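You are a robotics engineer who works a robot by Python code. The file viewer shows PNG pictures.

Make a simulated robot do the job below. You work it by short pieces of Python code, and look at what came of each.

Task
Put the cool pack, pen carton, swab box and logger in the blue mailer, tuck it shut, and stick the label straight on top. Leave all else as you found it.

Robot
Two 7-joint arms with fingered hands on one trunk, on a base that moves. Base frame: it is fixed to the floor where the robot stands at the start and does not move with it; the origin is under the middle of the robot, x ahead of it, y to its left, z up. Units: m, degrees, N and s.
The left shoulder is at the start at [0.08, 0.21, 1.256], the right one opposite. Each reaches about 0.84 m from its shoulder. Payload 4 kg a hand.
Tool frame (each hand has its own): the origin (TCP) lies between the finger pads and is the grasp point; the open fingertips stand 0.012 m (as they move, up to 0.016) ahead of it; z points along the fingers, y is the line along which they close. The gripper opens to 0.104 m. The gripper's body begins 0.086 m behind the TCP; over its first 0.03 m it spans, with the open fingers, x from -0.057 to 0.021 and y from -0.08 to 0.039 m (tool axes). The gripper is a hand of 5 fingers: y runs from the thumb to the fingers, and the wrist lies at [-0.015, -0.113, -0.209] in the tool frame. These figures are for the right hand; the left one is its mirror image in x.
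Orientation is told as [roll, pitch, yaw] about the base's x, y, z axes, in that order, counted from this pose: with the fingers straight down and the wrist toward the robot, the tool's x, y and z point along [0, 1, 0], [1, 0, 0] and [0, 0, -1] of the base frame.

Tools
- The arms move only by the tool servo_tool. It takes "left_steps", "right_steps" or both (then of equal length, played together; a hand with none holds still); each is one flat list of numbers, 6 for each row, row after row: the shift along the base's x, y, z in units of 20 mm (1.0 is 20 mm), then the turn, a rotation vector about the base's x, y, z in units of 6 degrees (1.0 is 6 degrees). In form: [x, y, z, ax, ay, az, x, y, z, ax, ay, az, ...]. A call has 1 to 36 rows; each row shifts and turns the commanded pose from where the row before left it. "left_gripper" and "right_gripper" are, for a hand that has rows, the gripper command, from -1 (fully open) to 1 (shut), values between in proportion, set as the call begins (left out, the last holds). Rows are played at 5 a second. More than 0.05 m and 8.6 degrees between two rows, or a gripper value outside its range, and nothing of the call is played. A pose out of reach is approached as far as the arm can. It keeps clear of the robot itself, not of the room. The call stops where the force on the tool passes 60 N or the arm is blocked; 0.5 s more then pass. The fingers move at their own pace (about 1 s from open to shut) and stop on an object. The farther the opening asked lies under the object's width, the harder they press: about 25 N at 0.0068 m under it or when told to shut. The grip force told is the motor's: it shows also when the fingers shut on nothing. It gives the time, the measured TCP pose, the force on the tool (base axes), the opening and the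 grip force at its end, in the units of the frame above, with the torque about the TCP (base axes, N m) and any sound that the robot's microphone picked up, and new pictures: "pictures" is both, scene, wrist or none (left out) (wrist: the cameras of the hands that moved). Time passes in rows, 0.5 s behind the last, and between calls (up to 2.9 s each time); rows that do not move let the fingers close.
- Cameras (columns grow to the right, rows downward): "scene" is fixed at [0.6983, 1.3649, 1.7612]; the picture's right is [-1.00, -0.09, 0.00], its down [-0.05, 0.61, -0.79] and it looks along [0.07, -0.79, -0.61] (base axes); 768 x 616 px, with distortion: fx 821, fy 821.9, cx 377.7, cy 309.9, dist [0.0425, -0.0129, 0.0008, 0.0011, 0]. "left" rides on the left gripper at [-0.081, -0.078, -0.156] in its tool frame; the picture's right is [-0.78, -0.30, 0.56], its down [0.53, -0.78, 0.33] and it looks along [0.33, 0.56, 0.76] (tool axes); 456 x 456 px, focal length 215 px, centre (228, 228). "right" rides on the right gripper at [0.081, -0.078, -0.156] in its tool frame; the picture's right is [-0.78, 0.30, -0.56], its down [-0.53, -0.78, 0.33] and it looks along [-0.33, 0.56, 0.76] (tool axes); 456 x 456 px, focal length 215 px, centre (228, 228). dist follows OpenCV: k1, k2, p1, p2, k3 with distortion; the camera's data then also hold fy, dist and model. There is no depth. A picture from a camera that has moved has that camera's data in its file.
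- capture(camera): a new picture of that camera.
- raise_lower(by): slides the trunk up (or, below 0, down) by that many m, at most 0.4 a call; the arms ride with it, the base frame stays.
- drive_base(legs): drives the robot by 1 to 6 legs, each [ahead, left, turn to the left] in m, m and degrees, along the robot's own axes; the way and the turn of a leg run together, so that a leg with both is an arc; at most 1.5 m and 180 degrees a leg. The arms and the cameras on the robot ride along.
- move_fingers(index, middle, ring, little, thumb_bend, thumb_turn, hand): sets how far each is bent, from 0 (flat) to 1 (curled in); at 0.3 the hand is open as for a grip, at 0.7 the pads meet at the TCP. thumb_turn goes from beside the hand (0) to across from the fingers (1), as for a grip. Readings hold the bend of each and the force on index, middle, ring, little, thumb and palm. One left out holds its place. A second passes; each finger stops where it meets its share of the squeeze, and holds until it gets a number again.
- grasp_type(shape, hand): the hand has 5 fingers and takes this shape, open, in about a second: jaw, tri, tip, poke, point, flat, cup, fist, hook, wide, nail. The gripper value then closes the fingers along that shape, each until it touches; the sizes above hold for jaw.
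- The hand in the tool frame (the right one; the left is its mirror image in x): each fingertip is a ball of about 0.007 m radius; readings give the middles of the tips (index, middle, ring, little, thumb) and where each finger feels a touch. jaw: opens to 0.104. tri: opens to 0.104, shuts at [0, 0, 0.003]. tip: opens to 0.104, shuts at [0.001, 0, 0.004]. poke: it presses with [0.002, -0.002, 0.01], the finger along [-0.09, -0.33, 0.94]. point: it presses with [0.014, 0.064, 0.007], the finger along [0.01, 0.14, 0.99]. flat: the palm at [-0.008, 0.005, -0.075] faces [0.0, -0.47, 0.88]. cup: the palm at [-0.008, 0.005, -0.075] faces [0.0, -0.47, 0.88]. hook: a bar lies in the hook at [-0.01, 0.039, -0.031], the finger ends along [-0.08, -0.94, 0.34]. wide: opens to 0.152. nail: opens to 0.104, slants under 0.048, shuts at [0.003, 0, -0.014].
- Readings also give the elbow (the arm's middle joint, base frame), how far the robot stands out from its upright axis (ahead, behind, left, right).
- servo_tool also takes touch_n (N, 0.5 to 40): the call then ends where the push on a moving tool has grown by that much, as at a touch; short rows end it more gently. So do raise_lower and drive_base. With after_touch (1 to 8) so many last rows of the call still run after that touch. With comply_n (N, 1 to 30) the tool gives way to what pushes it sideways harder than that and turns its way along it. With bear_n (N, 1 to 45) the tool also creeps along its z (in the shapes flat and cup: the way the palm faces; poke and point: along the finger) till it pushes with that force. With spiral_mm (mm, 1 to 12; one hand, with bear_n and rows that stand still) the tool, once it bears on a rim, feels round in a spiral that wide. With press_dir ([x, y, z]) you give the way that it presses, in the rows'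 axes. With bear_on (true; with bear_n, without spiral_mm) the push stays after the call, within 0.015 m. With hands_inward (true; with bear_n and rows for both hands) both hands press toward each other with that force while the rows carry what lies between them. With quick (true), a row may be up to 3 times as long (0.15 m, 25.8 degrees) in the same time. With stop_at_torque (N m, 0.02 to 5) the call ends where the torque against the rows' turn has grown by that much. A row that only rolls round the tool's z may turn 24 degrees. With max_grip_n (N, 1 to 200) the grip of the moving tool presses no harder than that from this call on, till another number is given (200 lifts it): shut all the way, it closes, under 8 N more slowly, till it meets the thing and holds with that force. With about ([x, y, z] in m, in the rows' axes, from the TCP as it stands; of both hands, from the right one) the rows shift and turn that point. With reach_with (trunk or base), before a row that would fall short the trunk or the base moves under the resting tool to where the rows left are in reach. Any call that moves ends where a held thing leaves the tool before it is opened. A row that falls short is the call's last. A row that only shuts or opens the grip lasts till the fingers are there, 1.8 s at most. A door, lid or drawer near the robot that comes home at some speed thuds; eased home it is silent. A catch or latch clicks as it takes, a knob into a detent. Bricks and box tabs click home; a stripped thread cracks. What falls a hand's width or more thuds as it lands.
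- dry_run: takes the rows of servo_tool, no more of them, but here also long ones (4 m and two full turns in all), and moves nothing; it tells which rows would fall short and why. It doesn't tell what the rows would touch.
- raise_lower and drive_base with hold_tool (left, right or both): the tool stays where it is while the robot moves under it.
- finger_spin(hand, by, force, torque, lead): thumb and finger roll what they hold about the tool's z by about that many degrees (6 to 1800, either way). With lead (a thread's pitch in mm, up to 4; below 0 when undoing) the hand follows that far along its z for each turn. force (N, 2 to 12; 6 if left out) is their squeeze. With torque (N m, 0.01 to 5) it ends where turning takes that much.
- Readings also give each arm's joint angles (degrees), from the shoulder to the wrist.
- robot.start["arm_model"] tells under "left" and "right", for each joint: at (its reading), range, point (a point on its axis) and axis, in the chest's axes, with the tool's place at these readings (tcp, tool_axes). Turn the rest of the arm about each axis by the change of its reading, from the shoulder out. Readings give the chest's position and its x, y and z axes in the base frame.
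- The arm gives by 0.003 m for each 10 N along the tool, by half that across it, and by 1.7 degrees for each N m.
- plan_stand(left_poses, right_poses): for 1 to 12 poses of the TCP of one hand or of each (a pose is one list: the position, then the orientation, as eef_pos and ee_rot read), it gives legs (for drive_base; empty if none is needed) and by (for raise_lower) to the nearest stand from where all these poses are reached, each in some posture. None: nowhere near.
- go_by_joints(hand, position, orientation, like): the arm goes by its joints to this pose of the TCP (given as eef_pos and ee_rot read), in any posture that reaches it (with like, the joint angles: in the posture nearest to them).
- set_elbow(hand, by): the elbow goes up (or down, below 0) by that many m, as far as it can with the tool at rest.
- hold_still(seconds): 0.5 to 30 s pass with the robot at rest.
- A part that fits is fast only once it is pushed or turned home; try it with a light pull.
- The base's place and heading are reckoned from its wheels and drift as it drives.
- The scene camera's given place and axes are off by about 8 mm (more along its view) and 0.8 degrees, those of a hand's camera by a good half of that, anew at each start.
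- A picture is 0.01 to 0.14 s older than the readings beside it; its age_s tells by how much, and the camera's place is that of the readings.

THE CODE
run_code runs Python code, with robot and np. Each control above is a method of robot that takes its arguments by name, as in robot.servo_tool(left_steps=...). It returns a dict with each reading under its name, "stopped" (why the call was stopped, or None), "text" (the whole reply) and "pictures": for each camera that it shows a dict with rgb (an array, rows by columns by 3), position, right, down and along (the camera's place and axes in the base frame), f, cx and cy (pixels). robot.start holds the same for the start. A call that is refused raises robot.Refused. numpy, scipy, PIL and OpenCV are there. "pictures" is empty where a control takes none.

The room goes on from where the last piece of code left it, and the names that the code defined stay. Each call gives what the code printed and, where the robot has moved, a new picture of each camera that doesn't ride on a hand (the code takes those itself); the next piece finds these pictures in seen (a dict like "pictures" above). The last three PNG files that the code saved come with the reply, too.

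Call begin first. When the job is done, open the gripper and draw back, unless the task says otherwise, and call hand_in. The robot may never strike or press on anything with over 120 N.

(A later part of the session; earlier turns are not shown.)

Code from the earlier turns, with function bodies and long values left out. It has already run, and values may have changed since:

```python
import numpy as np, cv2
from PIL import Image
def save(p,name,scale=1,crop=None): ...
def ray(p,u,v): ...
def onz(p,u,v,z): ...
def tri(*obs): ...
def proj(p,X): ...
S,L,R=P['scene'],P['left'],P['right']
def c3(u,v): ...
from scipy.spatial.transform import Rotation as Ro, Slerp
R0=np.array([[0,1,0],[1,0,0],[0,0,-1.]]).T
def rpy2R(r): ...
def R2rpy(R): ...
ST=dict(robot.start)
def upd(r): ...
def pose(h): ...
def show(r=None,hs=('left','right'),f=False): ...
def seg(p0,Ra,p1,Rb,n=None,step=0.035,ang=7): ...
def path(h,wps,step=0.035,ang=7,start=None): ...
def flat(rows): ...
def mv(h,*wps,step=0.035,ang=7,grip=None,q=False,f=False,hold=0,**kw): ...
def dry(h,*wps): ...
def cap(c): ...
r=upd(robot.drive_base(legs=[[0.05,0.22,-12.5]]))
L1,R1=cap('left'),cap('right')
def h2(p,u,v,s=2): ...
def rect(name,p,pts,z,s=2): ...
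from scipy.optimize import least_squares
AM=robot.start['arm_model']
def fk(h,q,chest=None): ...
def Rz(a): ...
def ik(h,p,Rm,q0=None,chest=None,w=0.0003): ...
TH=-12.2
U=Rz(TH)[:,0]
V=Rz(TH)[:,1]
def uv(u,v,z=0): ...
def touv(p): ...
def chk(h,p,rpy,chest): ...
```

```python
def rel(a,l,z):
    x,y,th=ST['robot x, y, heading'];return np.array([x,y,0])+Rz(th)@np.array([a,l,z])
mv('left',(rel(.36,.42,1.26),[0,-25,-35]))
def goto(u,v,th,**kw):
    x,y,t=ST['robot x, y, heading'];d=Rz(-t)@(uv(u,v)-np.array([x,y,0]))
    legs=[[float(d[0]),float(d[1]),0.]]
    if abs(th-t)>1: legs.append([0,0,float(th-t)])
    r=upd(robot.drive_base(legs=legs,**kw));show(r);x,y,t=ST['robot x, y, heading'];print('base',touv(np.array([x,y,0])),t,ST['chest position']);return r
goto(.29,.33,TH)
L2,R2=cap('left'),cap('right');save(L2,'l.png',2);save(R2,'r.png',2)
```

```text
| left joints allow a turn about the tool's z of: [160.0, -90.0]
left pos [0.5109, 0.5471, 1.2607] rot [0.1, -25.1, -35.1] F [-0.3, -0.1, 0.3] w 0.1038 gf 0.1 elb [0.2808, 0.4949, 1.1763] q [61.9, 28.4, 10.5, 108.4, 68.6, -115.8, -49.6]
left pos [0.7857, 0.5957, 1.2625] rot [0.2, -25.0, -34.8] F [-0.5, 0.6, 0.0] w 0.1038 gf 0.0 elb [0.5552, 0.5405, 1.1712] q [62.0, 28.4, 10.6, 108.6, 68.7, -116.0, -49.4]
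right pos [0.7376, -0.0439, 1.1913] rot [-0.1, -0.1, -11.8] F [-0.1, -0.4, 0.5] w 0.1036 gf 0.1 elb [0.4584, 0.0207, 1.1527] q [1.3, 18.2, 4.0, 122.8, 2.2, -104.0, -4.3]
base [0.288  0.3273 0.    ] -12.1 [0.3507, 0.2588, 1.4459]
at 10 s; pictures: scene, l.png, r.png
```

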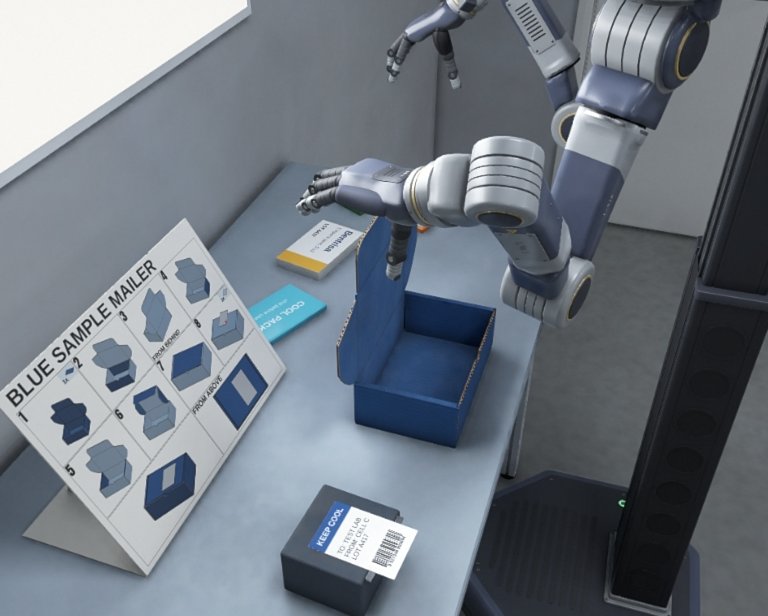

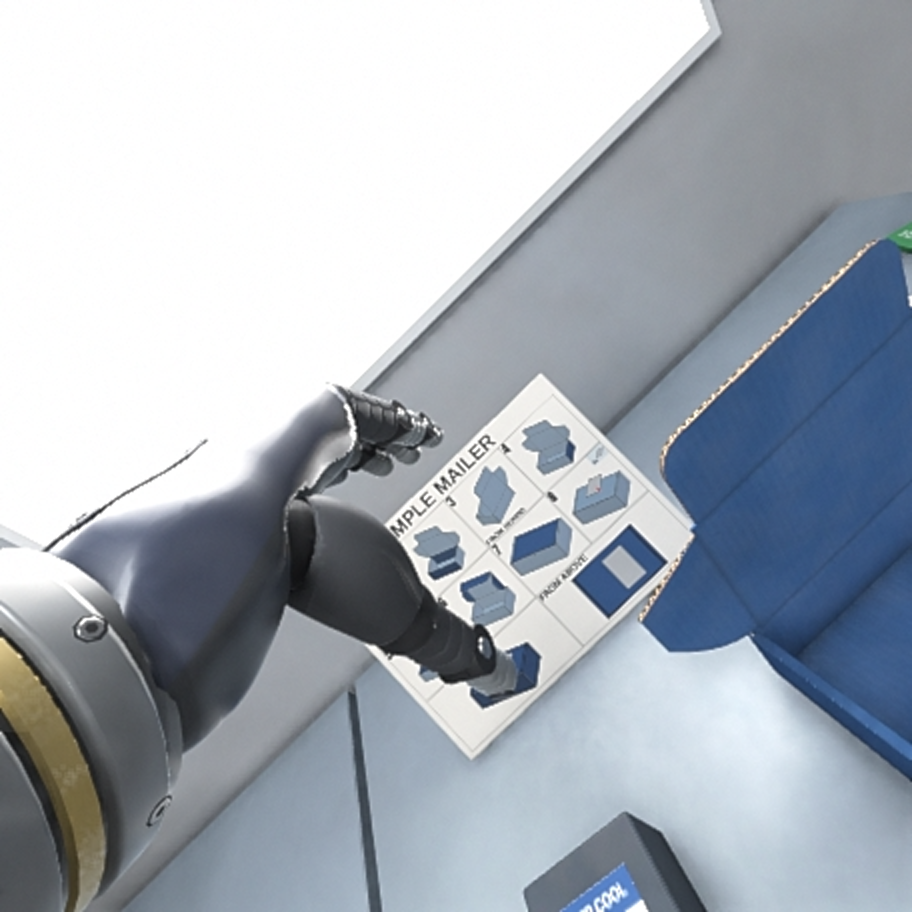

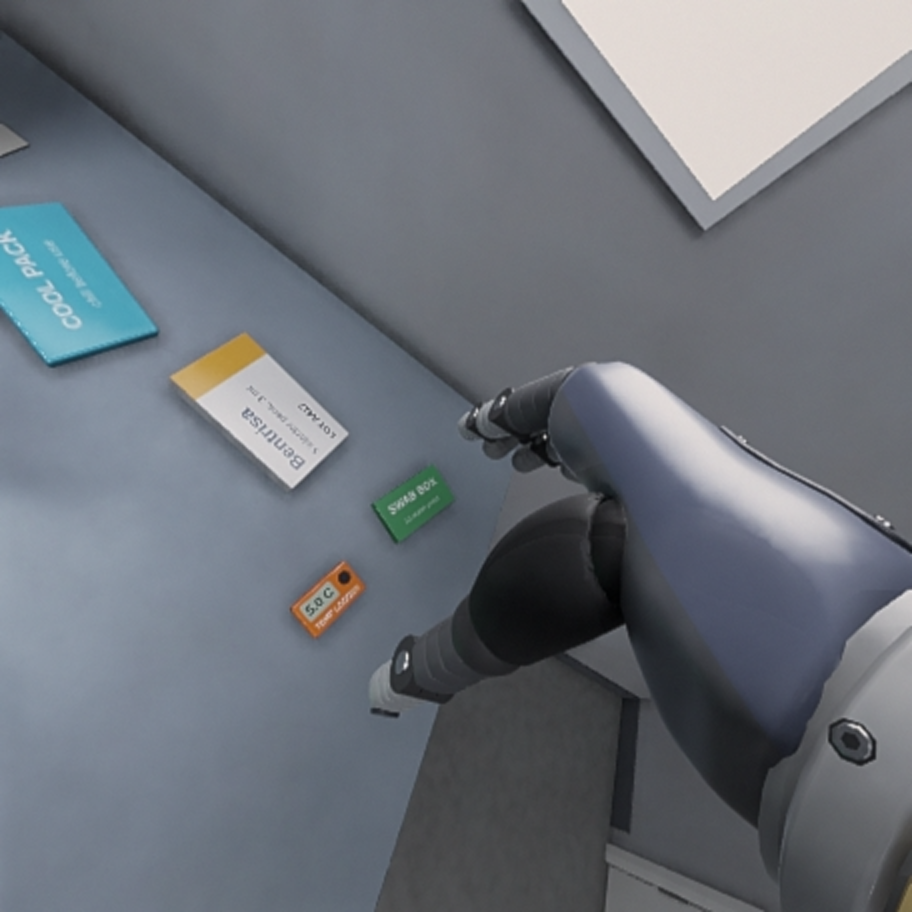

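```python
mv('left',([.76,.66,1.29],[0,-25,-35]))
r=upd(robot.raise_lower(by=-0.10));show(r)
VW=[]
def view(h):
    p=cap(h);p['tcp']=pose(h);p['hand']=h;VW.append(p);return p
mv('right',([.72,-.04,1.06],[0,0,-12]));view('right')
mv('right',([.76,-.04,1.06],[0,0,30]));view('right')
mv('right',([.74,0.0,1.10],[0,0,75]));view('right')
mv('right',([.80,.02,1.08],[0,0,-45]));view('right')
def mosaic(ps,name,s=1.5):
    ims=[cv2.resize(p['rgb'],None,fx=s,fy=s,interpolation=cv2.INTER_CUBIC) for p in ps]
    while len(ims)%2: ims.append(np.zeros_like(ims[0]))
    Image.fromarray(np.vstack([np.hstack(ims[i:i+2]) for i in range(0,len(ims),2)])).save(name)
mosaic(VW,'m.png')
```

```text
  | left joints allow a turn about the tool's z of: [140.0, -190.0]
left pos [0.7614, 0.663, 1.2877] rot [0.0, -25.1, -34.9] F [0.9, 0.1, 0.3] w 0.1038 gf 0.0 elb [0.5223, 0.6105, 1.1971] q [84.0, 38.8, -6.0, 98.1, 80.9, -115.4, -48.8]
left pos [0.7592, 0.6629, 1.1891] rot [0.1, -25.1, -34.9] F [-0.1, -0.4, -0.2] w 0.1038 gf 0.1 elb [0.5205, 0.615, 1.0973] q [84.6, 38.7, -6.5, 98.2, 81.2, -115.3, -48.9]
right pos [0.7411, -0.0429, 1.0912] rot [-0.1, 0.0, -11.8] F [-0.7, 0.3, -0.5] w 0.1036 gf 0.1 elb [0.4611, 0.0194, 1.0557] q [1.5, 18.3, 3.8, 122.6, 2.2, -104.0, -4.2]
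  | right joints allow a turn about the tool's z of: [60.0, -220.0]
right pos [0.7164, -0.0408, 1.0583] rot [-0.1, 0.0, -11.8] F [0.4, 0.6, 1.3] w 0.1036 gf 0.0 elb [0.4108, 0.0331, 1.0452] q [2.1, 8.2, 4.5, 125.5, 3.4, -96.9, -5.1]
  | right joints allow a turn about the tool's z of: [250.0, -170.0]
right pos [0.7609, -0.0392, 1.0615] rot [0.3, -0.3, 29.9] F [0.2, -0.7, -0.3] w 0.1036 gf 0.2 elb [0.4821, 0.0006, 1.0616] q [10.3, 23.5, 6.7, 106.6, 30.0, -106.6, -43.8]
  | right joints allow a turn about the tool's z of: [110.0, -140.0]
right pos [0.7399, -0.0019, 1.0992] rot [-0.1, 0.7, 74.8] F [0.5, -0.2, 0.2] w 0.1036 gf 0.1 elb [0.507, -0.1028, 1.1051] q [34.8, 40.2, -31.1, 96.5, 65.7, -115.5, -57.4]
  | right joints allow a turn about the tool's z of: [0.0, -250.0]
right pos [0.8008, 0.0237, 1.0785] rot [0.0, -0.3, -45.3] F [0.2, 0.0, -0.3] w 0.1038 gf 0.0 elb [0.5241, -0.0471, 1.0902] q [13.9, 35.2, -45.6, 106.0, -9.2, -113.9, 58.3]
at 22 s; pictures: scene, m.png
```

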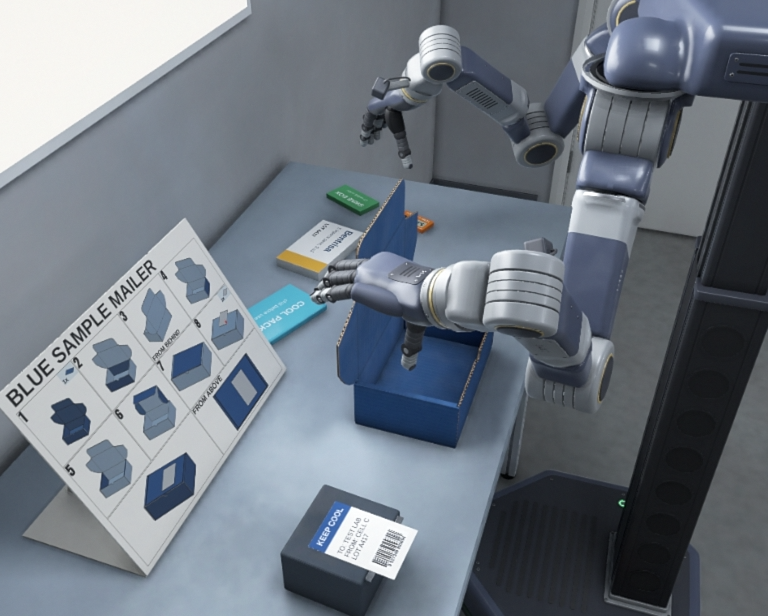

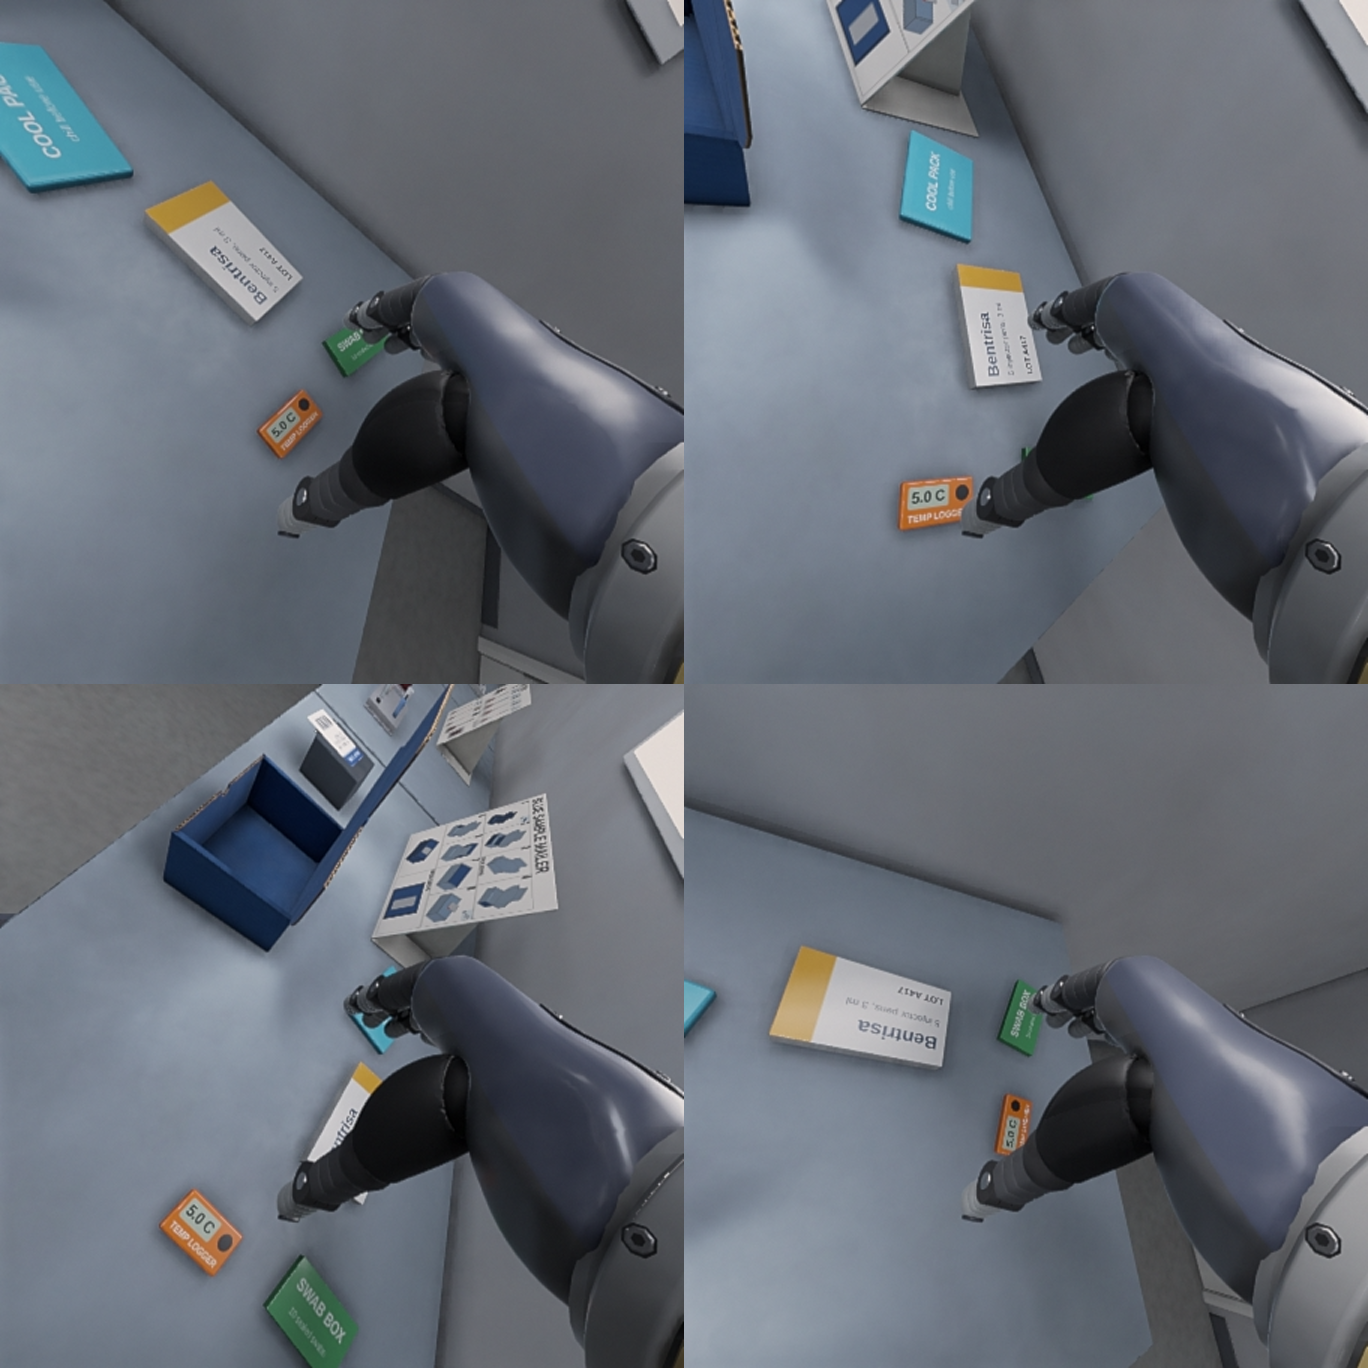

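```python
def px(u,v,s): return ((u+.5)/s-.5,(v+.5)/s-.5)
OBS={'dot':{0:(303,404),1:(278,493),2:(226,558),3:(331,422)},
'A':{0:(211,181),1:(335,270),3:(118,262)},
'B':{0:(145,210),1:(273,264),2:(361,378),3:(85,350)},
'C':{0:(255,320),1:(292,386),3:(257,380)},
'D':{0:(302,279),1:(358,381),3:(267,307)},
'E':{0:(133,170),1:(287,238),3:(32,309)},
'F':{0:(27,186),1:(216,217)},
'G':{0:(43,45),1:(288,146)},
'sw':{0:(323,341),2:(303,573),3:(334,295)},
'boxb':{1:(66,206),2:(268,267)},
'card':{1:(178,107),2:(372,255)}}
def corr(p,x):
    Rt=p['tcp'][1];q=dict(p)
    dR=Ro.from_rotvec(Rt@x[3:]).as_matrix()
    q['position']=p['position']+Rt@x[:3]
    for k in('right','down','along'): q[k]=dR@p[k]
    return q
def BA(OBS,views,s=1.5,extra=None):
    names=list(OBS);X0=[tri(*[(views[i],*px(*uv_,s)) for i,uv_ in OBS[n].items()])[0] for n in names]
    def f(x):
        cs={i:corr(views[i],x[:6]) for n in names for i in OBS[n]};res=[]
        for j,n in enumerate(names):
            for i,uv_ in OBS[n].items(): res+=list(proj(cs[i],x[6+3*j:9+3*j])-px(*uv_,s))
        return np.r_[np.array(res)/0.7,x[:3]/0.004,x[3:6]/0.007]
    x0=np.r_[np.zeros(6),np.ravel(X0)];print('rms0',np.sqrt(np.mean(f(x0)[:-6]**2))*.7)
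    sol=least_squares(f,x0,loss='soft_l1');print('rms',np.sqrt(np.mean(sol.fun[:-6]**2))*.7,sol.x[:3],np.degrees(sol.x[3:6]))
    for j,n in enumerate(names): print(n,sol.x[6+3*j:9+3*j])
    return sol.x[:6]
CAL={'right':BA(OBS,VW),'left':np.zeros(6)}
mv('right',([.66,.05,.92],[0,0,-12]))
r=mv('right',([.66,.05,.84],None),step=0.005,touch_n=3,f=True)
p,Rm=pose('right');print([(p+Rm@np.array(t))[2]-0.007 for t in ST['right_fingertips']])
mv('right',([.66,.05,.95],None))
```

```text
rms0 4.924469260287294
rms 5.153870241613454 [-0.0058  0.0027 -0.0001] [ 0.2797 -0.3293 -0.4112]
dot [ 0.7738 -0.1166  0.8625]
A [1.0075 0.0789 0.8766]
B [0.9203 0.1208 0.8721]
C [ 0.8519 -0.0299  0.8686]
D [ 0.9437 -0.0745  0.8668]
E [0.9652 0.1507 0.8706]
F [0.8987 0.2156 0.8496]
G [0.9325 0.2024 0.9814]
sw [ 0.8696 -0.131   0.8605]
boxb [0.7434 0.2454 0.8629]
card [0.9817 0.4529 0.7916]
  | right joints allow a turn about the tool's z of: [0.0, -110.0]
right pos [0.6596, 0.0484, 0.9197] rot [0.1, 0.1, -11.6] F [0.9, -0.9, 0.1] w 0.1038 gf 0.1 elb [0.2575, 0.1367, 1.0931] q [29.5, -29.5, -30.6, 119.6, -11.9, -56.6, -4.1]
STOPPED: stopped in row 14 (right hand): the force on the tool changed by as much as was asked; the commanded pose now lies on the row's line, as far along as the tool got
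  | right joints allow a turn about the tool's z of: [0.0, -260.0]
  | stopped in row 14 (right hand): the force on the tool changed by as much as was asked; the commanded pose now lies on the row's line, as far along as the tool got
right pos [0.6584, 0.0489, 0.8622] rot [0.1, 0.0, -11.6] F [0.6, 0.3, 0.3] w 0.1038 gf 0.0 elb [0.255, 0.1372, 1.0926] q [28.4, -29.9, -26.8, 109.0, -10.2, -45.1, -4.5]
   ff [0.1, 0.1, 0.0, 0.0, 0.0, 0.1] bend [0.3, 0.3, 0.3, 0.3, 0.3, 0.97] tips [[0.0062, 0.0582, 0.0029], [-0.0118, 0.0591, 0.0043], [-0.0283, 0.0592, -0.0001], [-0.043, 0.0576, -0.0194], [-0.0001, -0.0585, 0.002]]
[np.float64(0.85231082545282), np.float64(0.8508794116745553), np.float64(0.8552506070549364), np.float64(0.8745249213323841), np.float64(0.8531998285133368)]
  | right joints allow a turn about the tool's z of: [10.0, -100.0]
right pos [0.6621, 0.0504, 0.9493] rot [0.1, 0.1, -11.7] F [-0.7, 0.0, 0.5] w 0.1038 gf 0.1 elb [0.2642, 0.1263, 1.0852] q [28.7, -27.0, -33.2, 124.1, -13.5, -63.7, -1.5]
at 29 s; pictures: scene
```

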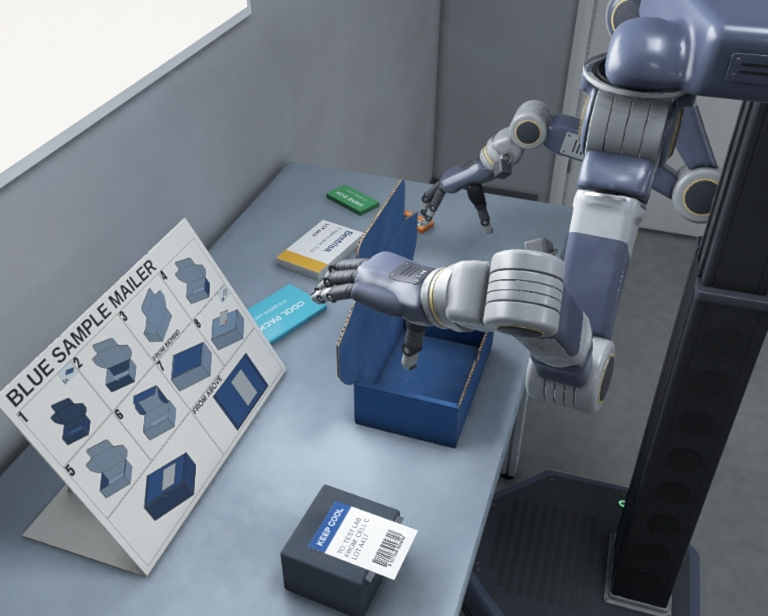

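```python
for n in OBS: print(n,tri(*[(VW[i],*px(*q,1.5)) for i,q in OBS[n].items()]), [onz(VW[i],*px(*q,1.5),.865).round(3)[:2] for i,q in OBS[n].items()])
for p in VW: print(p['position'],p['tcp'][0],p['tcp'][1].T@(p['position']-p['tcp'][0]),p['tcp'][1].T@p['along'])
```

```text
dot (array([ 0.7747, -0.1179,  0.8456]), [0.0048, 0.0026, 0.0032, 0.0014]) [array([ 0.773, -0.109]), array([ 0.766, -0.111]), array([ 0.765, -0.116]), array([ 0.777, -0.107])]
A (array([1.0119, 0.0845, 0.8745]), [0.0014, 0.0031, 0.0021]) [array([1.022, 0.084]), array([1.019, 0.089]), array([1.02 , 0.082])]
B (array([0.9273, 0.1276, 0.8607]), [0.005, 0.0035, 0.0053, 0.0017]) [array([0.93 , 0.128]), array([0.922, 0.129]), array([0.919, 0.122]), array([0.927, 0.126])]
C (array([ 0.8557, -0.0261,  0.8593]), [0.0025, 0.0045, 0.0032]) [array([ 0.855, -0.024]), array([ 0.848, -0.025]), array([ 0.857, -0.026])]
D (array([ 0.9496, -0.0726,  0.8579]), [0.0016, 0.0032, 0.0025]) [array([ 0.945, -0.069]), array([ 0.94, -0.07]), array([ 0.949, -0.071])]
E (array([0.9705, 0.1574, 0.8672]), [0.0013, 0.0032, 0.0018]) [array([0.974, 0.158]), array([0.969, 0.16 ]), array([0.973, 0.156])]
F (array([0.8948, 0.219 , 0.8554]), [0.0037, 0.0037]) [array([0.893, 0.216]), array([0.884, 0.211])]
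G (array([0.9477, 0.2153, 0.9729]), [0.0016, 0.0016]) [array([1.073, 0.287]), array([1.081, 0.315])]
sw (array([ 0.8888, -0.1349,  0.8759]), [0.0285, 0.0339, 0.0612]) [array([ 0.866, -0.12 ]), array([ 0.856, -0.13 ]), array([ 0.956, -0.191])]
boxb (array([0.7803, 0.3742, 0.6972]), [0.0011, 0.0011]) [array([0.74 , 0.251]), array([0.738, 0.246])]
card (array([0.9292, 0.3821, 0.8605]), [0.0025, 0.0025]) [array([0.927, 0.381]), array([0.925, 0.374])]
[0.6596 0.0524 1.2147] [ 0.7164 -0.0408  1.0583] [ 0.0793 -0.0747 -0.1565] [-0.3336  0.5535  0.7631]
[ 0.6536 -0.0087  1.2181] [ 0.7609 -0.0392  1.0615] [ 0.0807 -0.077  -0.1566] [-0.3331  0.5529  0.7637]
[ 0.6423 -0.0531  1.2554] [ 0.7399 -0.0019  1.0992] [ 0.0805 -0.0769 -0.1554] [-0.3314  0.5554  0.7628]
[0.8041 0.1349 1.2343] [0.8008 0.0237 1.0785] [ 0.0806 -0.0759 -0.1562] [-0.3365  0.5533  0.762 ]
at 29 s; pictures: none, as the robot has not moved
```

```python
for n in('sw','G','boxb'): OBS.pop(n)
CAL['right']=BA(OBS,VW)
def cv(p): return corr(p,CAL[p['hand']])
rect('cool',cv(VW[1]),[(228,131),(288,146),(287,238),(216,217)],.862,1.5)
rect('carton',cv(VW[1]),[(273,264),(335,270),(358,381),(292,386)],.872,1.5)
mv('right',([.72,.0,1.0],[0,0,20]),([.86,.09,.97],[0,0,50]))
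p=view('right');save(p,'r.png',2)
```

```text
rms0 1.213612680874452
rms 0.4702110351124637 [-0.0058  0.0005 -0.    ] [-0.065  -0.355  -0.5835]
dot [ 0.774  -0.1159  0.8641]
A [1.0065 0.0796 0.8794]
B [0.9194 0.1211 0.8744]
C [ 0.8521 -0.0295  0.8698]
D [ 0.944  -0.0738  0.8685]
E [0.9639 0.151  0.8734]
F [0.8961 0.2146 0.8539]
card [0.9748 0.4453 0.8025]
cool c [0.9841 0.2565 0.862 ] sides [0.1037, 0.1931, 0.1006, 0.1653] hd [-14.8, -125.0, 149.5, 53.9]
[[0.986  0.3427 0.862 ]
 [1.0863 0.3162 0.862 ]
 [0.9754 0.1581 0.862 ]
 [0.8886 0.2091 0.862 ]]
carton c [0.9318 0.0264 0.872 ] sides [0.1032, 0.1749, 0.1016, 0.1673] hd [-21.5, -115.7, 154.3, 64.8]
[[ 0.9205  0.1226  0.872 ]
 [ 1.0166  0.0848  0.872 ]
 [ 0.9408 -0.0729  0.872 ]
 [ 0.8492 -0.0288  0.872 ]]
  | right joints allow a turn about the tool's z of: [200.0, -90.0]
right pos [0.8608, 0.0898, 0.9705] rot [-0.1, 0.0, 49.7] F [0.2, 0.5, -0.5] w 0.1038 gf 0.1 elb [0.5121, -0.0396, 1.087] q [15.0, 32.6, -31.7, 77.3, 42.6, -78.0, -43.8]
at 31 s; pictures: scene, r.png
```

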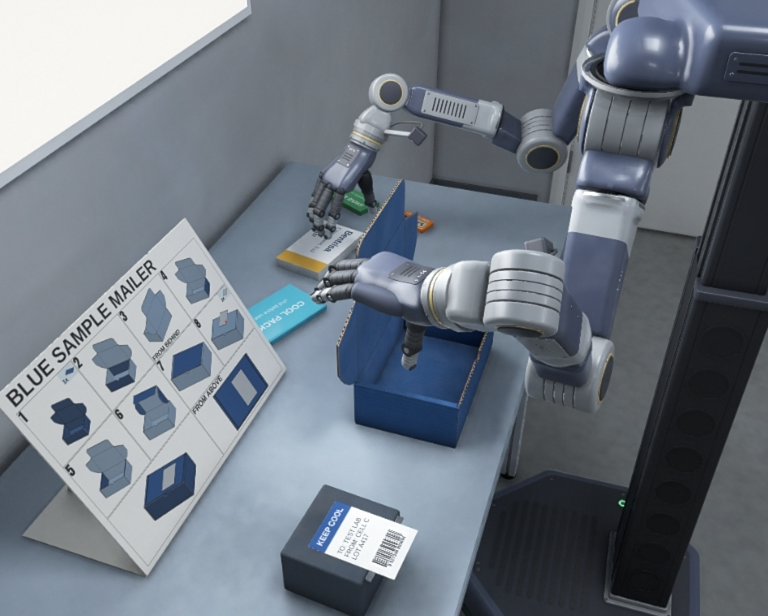

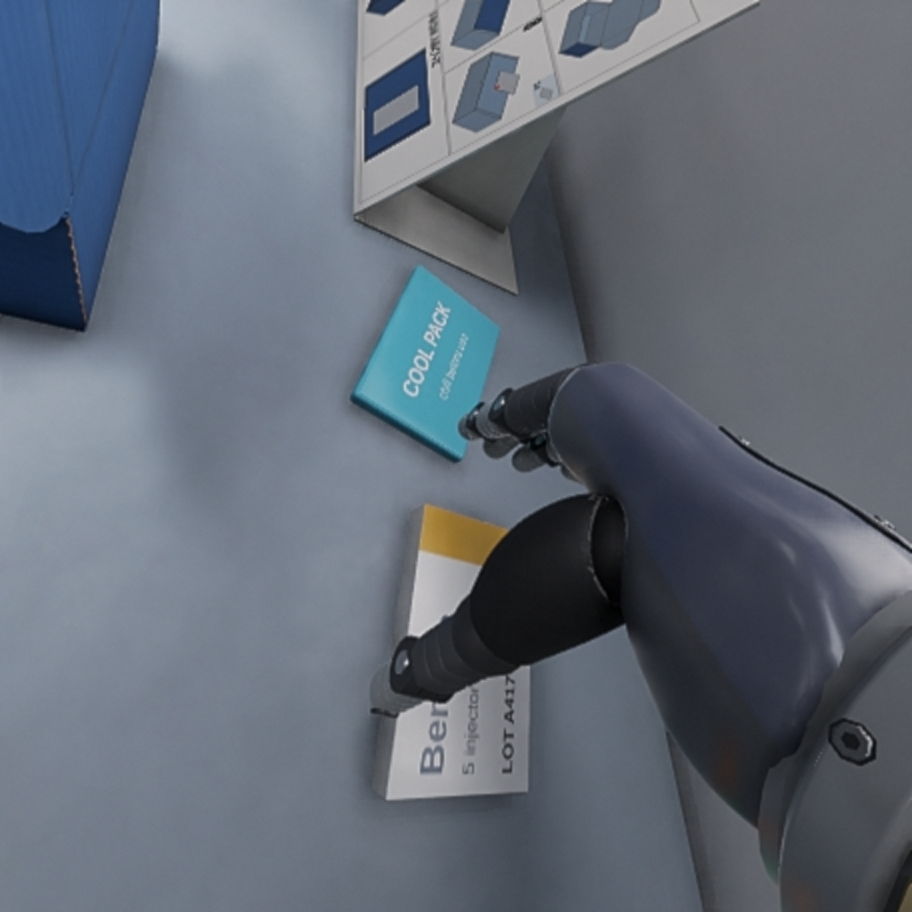

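```python
pc=cv(VW[-1])
X=rect('cool',pc,[(420,266),(500,327),(462,456),(353,392)],.864)
print('box corner',onz(*h2(pc,84,329),.85),'top',onz(*h2(pc,66,213),.93),'card',onz(*h2(pc,355,218),.85),onz(*h2(pc,518,294),.85))
print('carton',onz(*h2(pc,426,505),.872),onz(*h2(pc,386,799),.872),onz(*h2(pc,528,792),.872))
dry('right',([.975,.245,.93],[0,0,72]),([.975,.245,.875],None),([.89,.215,.875],[0,0,80]),([.82,.12,.875],[0,0,86]),([.72,.07,.875],[0,0,97]))
```

```text
cool c [0.9789 0.2463 0.864 ] sides [0.0978, 0.162, 0.0996, 0.1615] hd [-34.0, -126.0, 145.6, 53.3]
[[0.9864 0.3387 0.864 ]
 [1.0674 0.284  0.864 ]
 [0.9721 0.153  0.864 ]
 [0.8899 0.2093 0.864 ]]
box corner [0.744  0.2531 0.85  ] top [0.7441 0.2583 0.93  ] card [0.9394 0.3906 0.85  ] [1.1331 0.3446 0.85  ]
carton [0.921  0.1177 0.872 ] [ 0.8495 -0.033   0.872 ] [ 0.9413 -0.0763  0.872 ]
right hand would fall short: row 2, 3 (row 2: joint 4 at its end (1 is at the shoulder); short by 0.01 m and 1.0 degrees; another posture of the arm reaches the last pose; with reach_with the robot looks for a place from which the rows are in reach)
right fingertips at the last pose, as now bent (base frame): [[0.705, 0.126, 0.872], [0.721, 0.129, 0.871], [0.738, 0.131, 0.875], [0.753, 0.131, 0.894], [0.725, 0.011, 0.873]]
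at 31 s; pictures: scene
```

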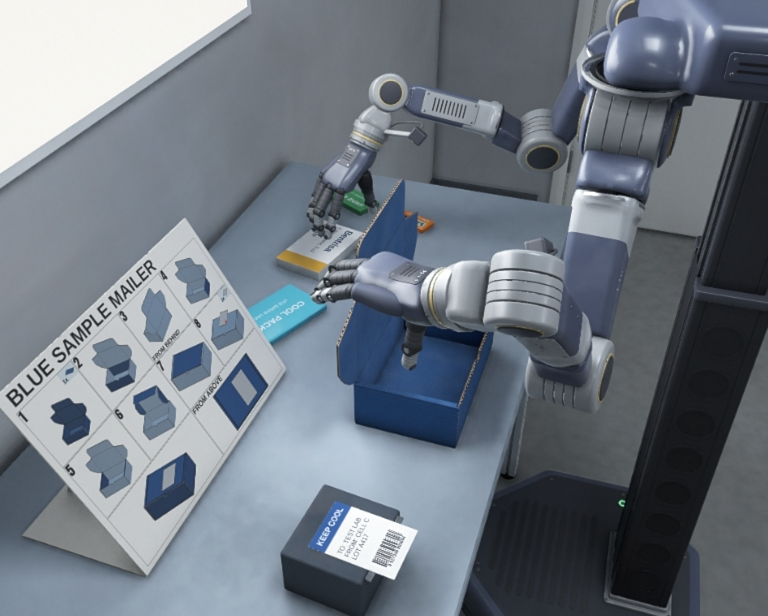

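```python
r=upd(robot.raise_lower(by=-0.05));show(r)
mv('right',([.88,.13,.94],[0,0,62]),([.962,.228,.92],[0,0,66]),([.962,.228,.895],None),grip=-0.35,step=0.025,f=True)
r=mv('right',([.962,.228,.86],None),step=0.004,touch_n=4,f=True)
p=view('right');save(p,'r.png',2)
```

```text
left pos [0.7595, 0.6615, 1.139] rot [0.0, -25.1, -34.8] F [0.0, 0.9, -0.8] w 0.1038 gf 0.0 elb [0.522, 0.6121, 1.0491] q [84.5, 38.8, -6.4, 98.3, 81.3, -115.3, -48.6]
right pos [0.8601, 0.0888, 0.9199] rot [-0.1, -0.1, 49.6] F [0.5, 0.3, -0.5] w 0.1038 gf 0.0 elb [0.5136, -0.0389, 1.0347] q [15.1, 32.5, -31.7, 77.3, 42.6, -77.9, -43.9]
  | right joints allow a turn about the tool's z of: [120.0, -10.0]
right pos [0.9621, 0.2274, 0.8958] rot [0.1, 0.2, 66.2] F [0.0, -0.2, 0.9] w 0.0719 gf 0.0 elb [0.6395, 0.0404, 1.1328] q [-14.4, 60.5, -28.2, 23.8, 57.2, -61.7, -63.1]
   ff [0.0, 0.0, 0.0, 0.0, 0.0, 0.1] bend [0.43, 0.43, 0.43, 0.43, 0.43, 0.99] tips [[0.0053, 0.0423, 0.0038], [-0.0106, 0.0418, 0.004], [-0.0273, 0.0435, 0.0005], [-0.0419, 0.045, -0.0132], [-0.0005, -0.0434, 0.004]]
STOPPED: stopped in row 7 (right hand): the force on the tool changed by as much as was asked; the commanded pose now lies on the row's line, as far along as the tool got
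  | right joints allow a turn about the tool's z of: [110.0, 0.0]
  | stopped in row 7 (right hand): the force on the tool changed by as much as was asked; the commanded pose now lies on the row's line, as far along as the tool got
right pos [0.9631, 0.2288, 0.8767] rot [0.1, 0.0, 66.3] F [0.2, -1.0, 1.1] w 0.0702 gf 0.0 elb [0.6386, 0.0482, 1.1348] q [-16.1, 61.3, -26.5, 17.5, 58.6, -58.4, -67.8]
   ff [0.1, 0.9, 0.0, 0.0, 0.0, 0.1] bend [0.43, 0.43, 0.43, 0.43, 0.42, 0.99] tips [[0.0053, 0.0423, 0.0038], [-0.0106, 0.0418, 0.004], [-0.0273, 0.0435, 0.0005], [-0.0419, 0.045, -0.0132], [-0.0005, -0.0434, 0.004]]
at 37 s; pictures: scene, r.png
```

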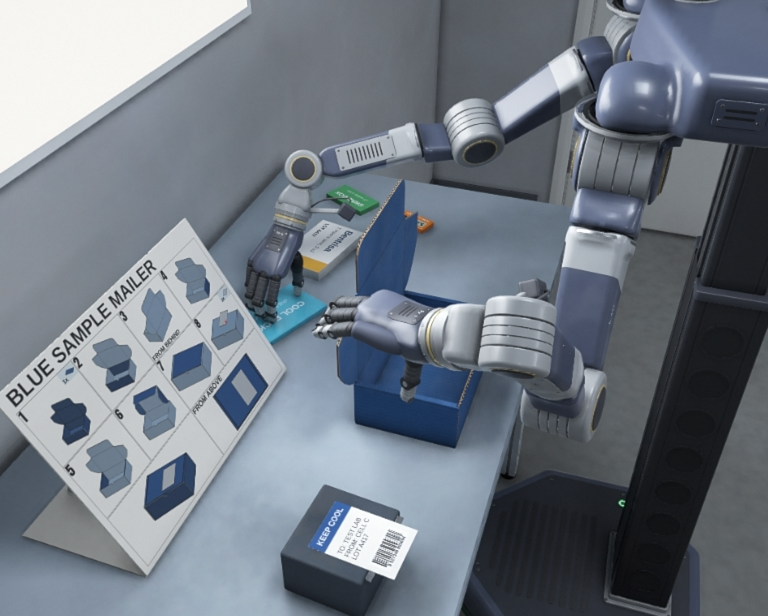

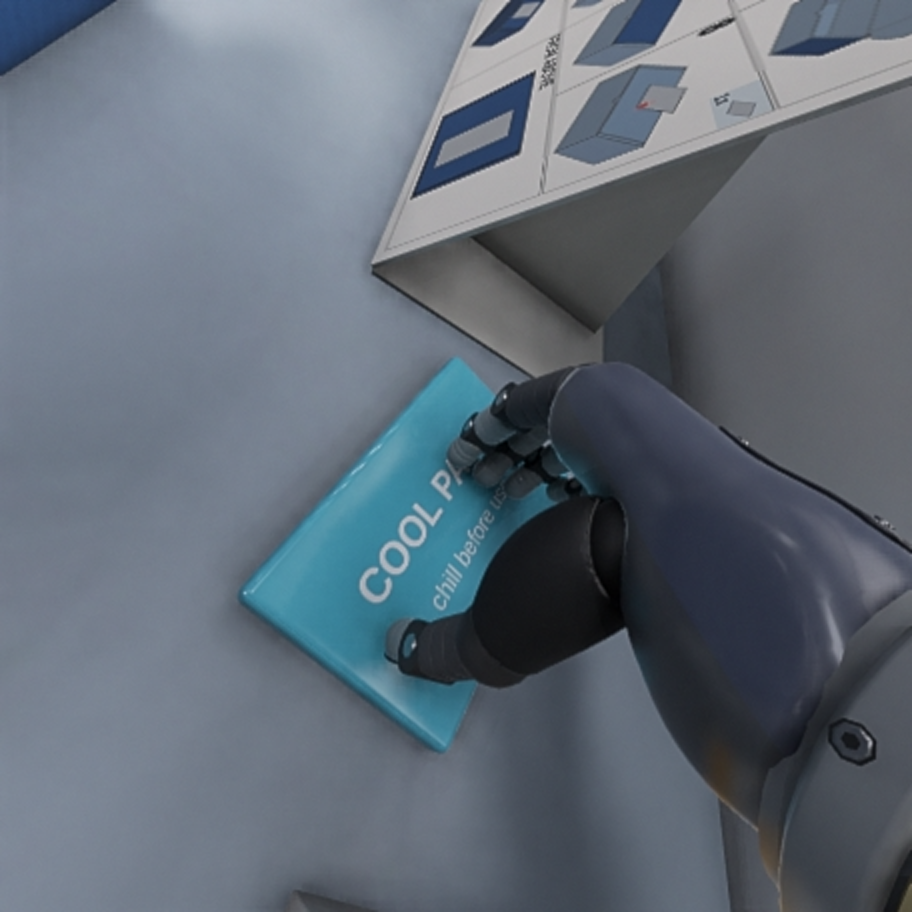

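```python
r=mv('right',hold=5,bear_n=8,f=True)
p0,_=pose('right')
r=mv('right',([.885,.215,p0[2]],[0,0,77]),step=0.006,ang=1.5,bear_n=8,f=True)
p=view('right');save(p,'r.png',2)
```

```text
| right joints allow a turn about the tool's z of: [110.0, 0.0]
right pos [0.963, 0.229, 0.8762] rot [-0.2, -0.4, 66.2] F [-1.0, -0.8, 8.9] w 0.0697 gf 0.0 elb [0.6388, 0.0443, 1.136] q [-16.3, 61.4, -26.2, 16.9, 58.9, -58.0, -68.4]
   ff [0.0, 6.1, 0.0, 0.1, 2.6, 0.1] bend [0.43, 0.44, 0.43, 0.43, 0.42, 0.99] tips [[0.0064, 0.0421, 0.0028], [-0.0106, 0.0418, 0.004], [-0.0273, 0.0435, 0.0005], [-0.0419, 0.045, -0.0132], [-0.0005, -0.0434, 0.004]]
  | right joints allow a turn about the tool's z of: [160.0, -30.0]
right pos [0.8863, 0.2142, 0.8754] rot [-0.2, -0.5, 76.8] F [2.0, 0.2, 9.2] w 0.0697 gf 0.1 elb [0.5845, 0.0097, 1.0719] q [-6.4, 45.4, -30.0, 47.4, 54.8, -71.4, -66.8]
   ff [0.1, 5.1, 0.0, 0.1, 3.3, 0.0] bend [0.43, 0.43, 0.43, 0.43, 0.43, 0.99] tips [[0.0064, 0.0421, 0.0028], [-0.0106, 0.0418, 0.004], [-0.0273, 0.0435, 0.0005], [-0.0419, 0.045, -0.0132], [-0.0005, -0.0434, 0.004]]
at 42 s; pictures: scene, r.png
```

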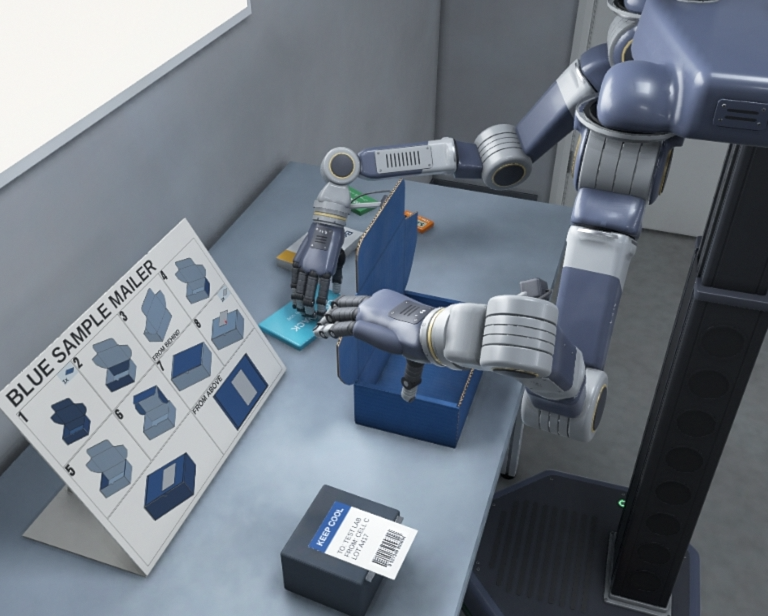

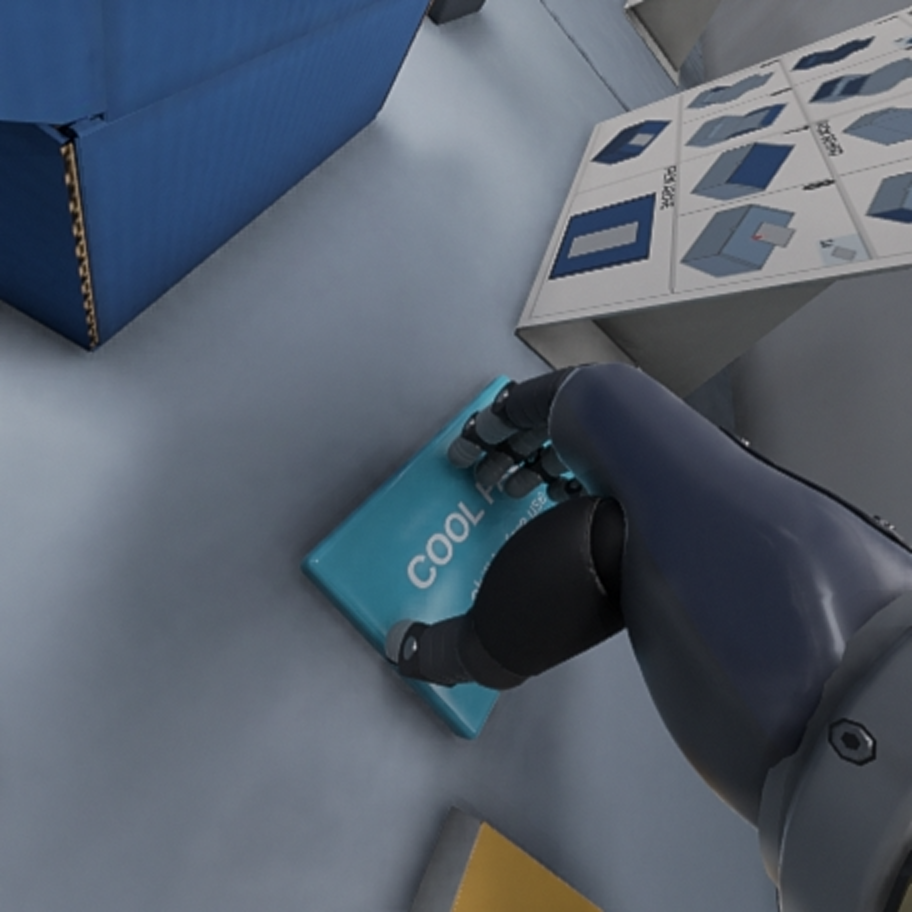

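```python
pc=cv(VW[-1])
a,b,c=[onz(*h2(pc,*q),.864) for q in[(304,563),(472,735),(504,374)]]
print(a,b,c,(b+c)/2,np.degrees(np.arctan2(*(c-a)[[1,0]])))
print('carton',onz(*h2(pc,484,823),.872),'box',onz(*h2(pc,92,350),.85),onz(*h2(pc,377,118),.85))
print(tri(h2(pc,92,350),h2(cv(VW[-3]),84,329)),tri(h2(pc,68,141),h2(cv(VW[-3]),66,213)))
```

```text
[0.8345 0.1907 0.864 ] [0.9187 0.141  0.864 ] [0.9199 0.329  0.864 ] [0.9193 0.235  0.864 ] 58.30532024998384
carton [0.9215 0.1148 0.872 ] box [0.7431 0.2484 0.85  ] [0.8011 0.4999 0.85  ]
(array([0.7449, 0.2454, 0.8594]), [0.0017, 0.0017]) (array([0.7443, 0.2495, 0.9374]), [0.0015, 0.0015])
at 42 s; pictures: none, as the robot has not moved
```

```python
mv('right',([.886,.214,.89],None),([.912,.228,.885],[0,0,77]),step=0.01,q=True)
r=mv('right',([.912,.228,.87],None),step=0.004,touch_n=4,q=True)
r=mv('right',hold=5,bear_n=14,f=True)
p0,_=pose('right')
r=mv('right',([.878,.213,p0[2]],[0,0,79]),([.862,.185,p0[2]],[0,0,81]),step=0.006,ang=1.5,bear_n=14,f=True)
p=view('right');save(p,'r.png',2)
```

```text
STOPPED: stopped in row 3 (right hand): the force on the tool changed by as much as was asked; the commanded pose now lies on the row's line, as far along as the tool got
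  | right joints allow a turn about the tool's z of: [150.0, -20.0]
  | stopped in row 3 (right hand): the force on the tool changed by as much as was asked; the commanded pose now lies on the row's line, as far along as the tool got
right pos [0.9103, 0.2281, 0.8757] rot [0.3, 0.7, 77.1] F [1.5, -0.5, 1.0] w 0.0697 gf 0.1 elb [0.6099, 0.0259, 1.0969] q [-11.5, 52.1, -28.7, 36.0, 56.2, -69.0, -68.9]
  | right joints allow a turn about the tool's z of: [140.0, -20.0]
right pos [0.9123, 0.2289, 0.8767] rot [0.0, -0.4, 77.3] F [-2.1, -0.7, 15.5] w 0.0713 gf 0.2 elb [0.6143, 0.0277, 1.0986] q [-11.8, 52.5, -28.0, 34.3, 57.3, -68.3, -71.0]
   ff [1.6, 12.7, 0.0, 0.0, 1.0, 0.1] bend [0.43, 0.44, 0.43, 0.43, 0.43, 0.99] tips [[0.0053, 0.0411, 0.0036], [-0.0107, 0.0413, 0.0047], [-0.0273, 0.0435, 0.0005], [-0.0419, 0.045, -0.0132], [0.0005, -0.0433, 0.0034]]
  | right joints allow a turn about the tool's z of: [180.0, -40.0]
right pos [0.8632, 0.1855, 0.8759] rot [-0.1, -0.2, 80.5] F [1.7, 3.0, 12.5] w 0.0707 gf 0.0 elb [0.5682, -0.0067, 1.058] q [-1.5, 41.3, -29.8, 54.2, 54.0, -77.4, -70.7]
   ff [1.6, 11.5, 0.0, 0.0, 0.0, 0.0] bend [0.43, 0.42, 0.43, 0.43, 0.43, 0.99] tips [[0.0065, 0.0424, 0.0041], [-0.011, 0.0442, 0.0027], [-0.0273, 0.0435, 0.0005], [-0.0419, 0.045, -0.0132], [-0.0003, -0.0431, 0.0027]]
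at 50 s; pictures: scene, r.png
```

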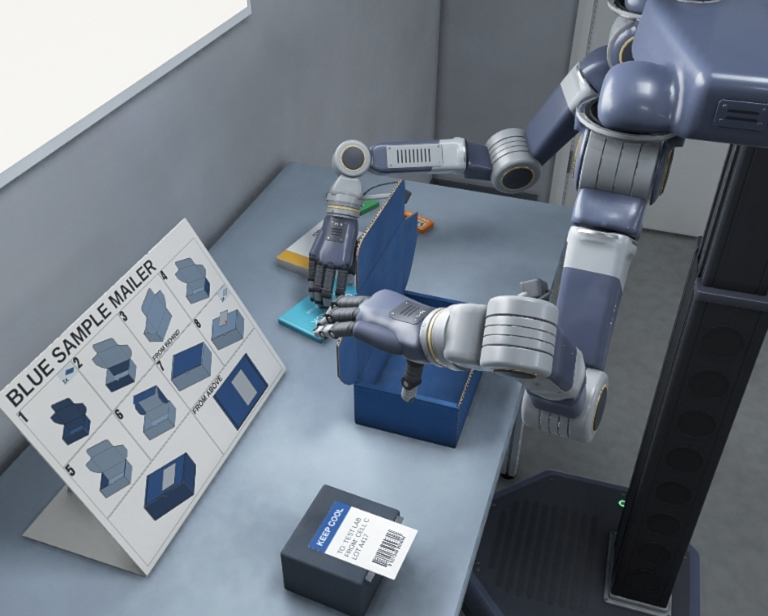

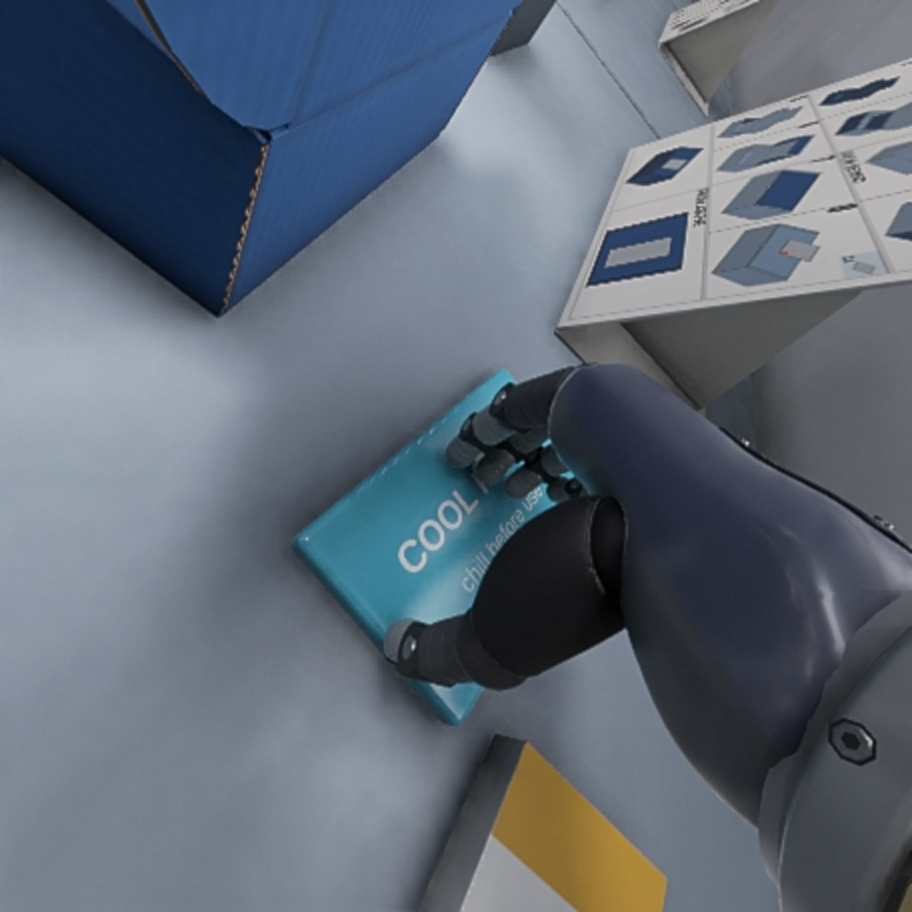

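```python
pc=cv(VW[-1])
a,b,c=[onz(*h2(pc,*q),.864) for q in[(295,542),(455,721),(504,368)]]
hd=np.degrees(np.arctan2(*(c-a)[[1,0]]));cc=(b+c)/2
print(a,b,c,cc,hd)
print('carton',onz(*h2(pc,528,742),.872),onz(*h2(pc,667,876),.872))
print('flap top corner',tri((S,417.5,212),h2(L1,541,335)),tri((S,417.5,212),h2(L,335/1,197)))
print('tuck top',tri((S,403,180),h2(L1,410,327)),tri((S,403,180),h2(L,140,155)))
```

```text
[0.8081 0.1644 0.864 ] [0.8921 0.118  0.864 ] [0.8885 0.3057 0.864 ] [0.8903 0.2119 0.864 ] 60.3760198756362
carton [0.9246 0.1158 0.872 ] [1.0157 0.0744 0.872 ]
flap top corner (array([0.7326, 0.1934, 1.0627]), [0.0049, 0.0049]) (array([0.7338, 0.1836, 1.0548]), [0.0059, 0.0059])
tuck top (array([0.7541, 0.2719, 1.163 ]), [0.0046, 0.0046]) (array([0.7554, 0.2667, 1.158 ]), [0.006, 0.006])
at 50 s; pictures: none, as the robot has not moved
```

```python
def Rot(yaw,pitch=0,roll=0): return rpy2R([roll,pitch,yaw])
mv('right',([.864,.186,.90],None),step=0.01,q=True)
mv('right',([.905,.252,.905],Rot(63,8)),grip=-1,step=0.015,hold=3,f=True)
r=mv('right',([.905,.252,.8725],None),step=0.004,touch_n=4,f=True)
p=view('right');save(p,'r0.png',2)
d=np.array([np.cos(np.radians(237)),np.sin(np.radians(237)),0])
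p0=np.array([.905,.252,.8725])
r=mv('right',(p0+d*.10,None),step=0.007,f=True)
p=view('right');save(p,'r.png',2)
```

```text
| right joints allow a turn about the tool's z of: [120.0, -30.0]
right pos [0.905, 0.2516, 0.9063] rot [0.1, 7.8, 62.8] F [-0.6, 0.5, -0.3] w 0.0965 gf 0.0 elb [0.6115, 0.0379, 1.0934] q [-14.6, 51.3, -30.9, 46.5, 42.4, -70.2, -41.0]
   ff [0.0, 0.1, 0.0, 0.0, 0.1, 0.1] bend [0.31, 0.3, 0.3, 0.3, 0.35, 0.97] tips [[0.0069, 0.0569, 0.0036], [-0.011, 0.0595, 0.0037], [-0.0281, 0.0597, 0.0001], [-0.0436, 0.0576, -0.0195], [0.0, -0.0588, 0.0015]]
  | right joints allow a turn about the tool's z of: [110.0, -20.0]
right pos [0.9048, 0.252, 0.8717] rot [0.1, 7.9, 63.0] F [0.1, -0.5, 0.2] w 0.0965 gf 0.1 elb [0.6036, 0.0386, 1.0877] q [-15.7, 50.0, -30.6, 41.6, 42.8, -65.6, -44.1]
   ff [0.0, 0.0, 0.0, 0.1, 0.0, 0.1] bend [0.31, 0.3, 0.3, 0.3, 0.35, 0.97] tips [[0.0069, 0.0569, 0.0036], [-0.011, 0.0595, 0.0037], [-0.0281, 0.0597, 0.0001], [-0.0436, 0.0576, -0.0195], [0.0, -0.0588, 0.0015]]
  | right joints allow a turn about the tool's z of: [160.0, -60.0]
right pos [0.8519, 0.1676, 0.8739] rot [0.0, 7.8, 63.0] F [-0.9, -0.6, 0.5] w 0.0949 gf 0.0 elb [0.5396, -0.0047, 1.0405] q [-0.3, 35.9, -31.2, 65.7, 39.0, -76.7, -47.4]
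   ff [0.2, 0.2, 0.2, 0.1, 0.0, 0.0] bend [0.31, 0.3, 0.3, 0.3, 0.35, 0.97] tips [[0.006, 0.0579, 0.0019], [-0.0116, 0.0603, 0.0036], [-0.0269, 0.0587, 0.0002], [-0.0436, 0.0576, -0.0195], [0.0, -0.0588, 0.0015]]
at 59 s; pictures: scene, r0.png, r.png
```

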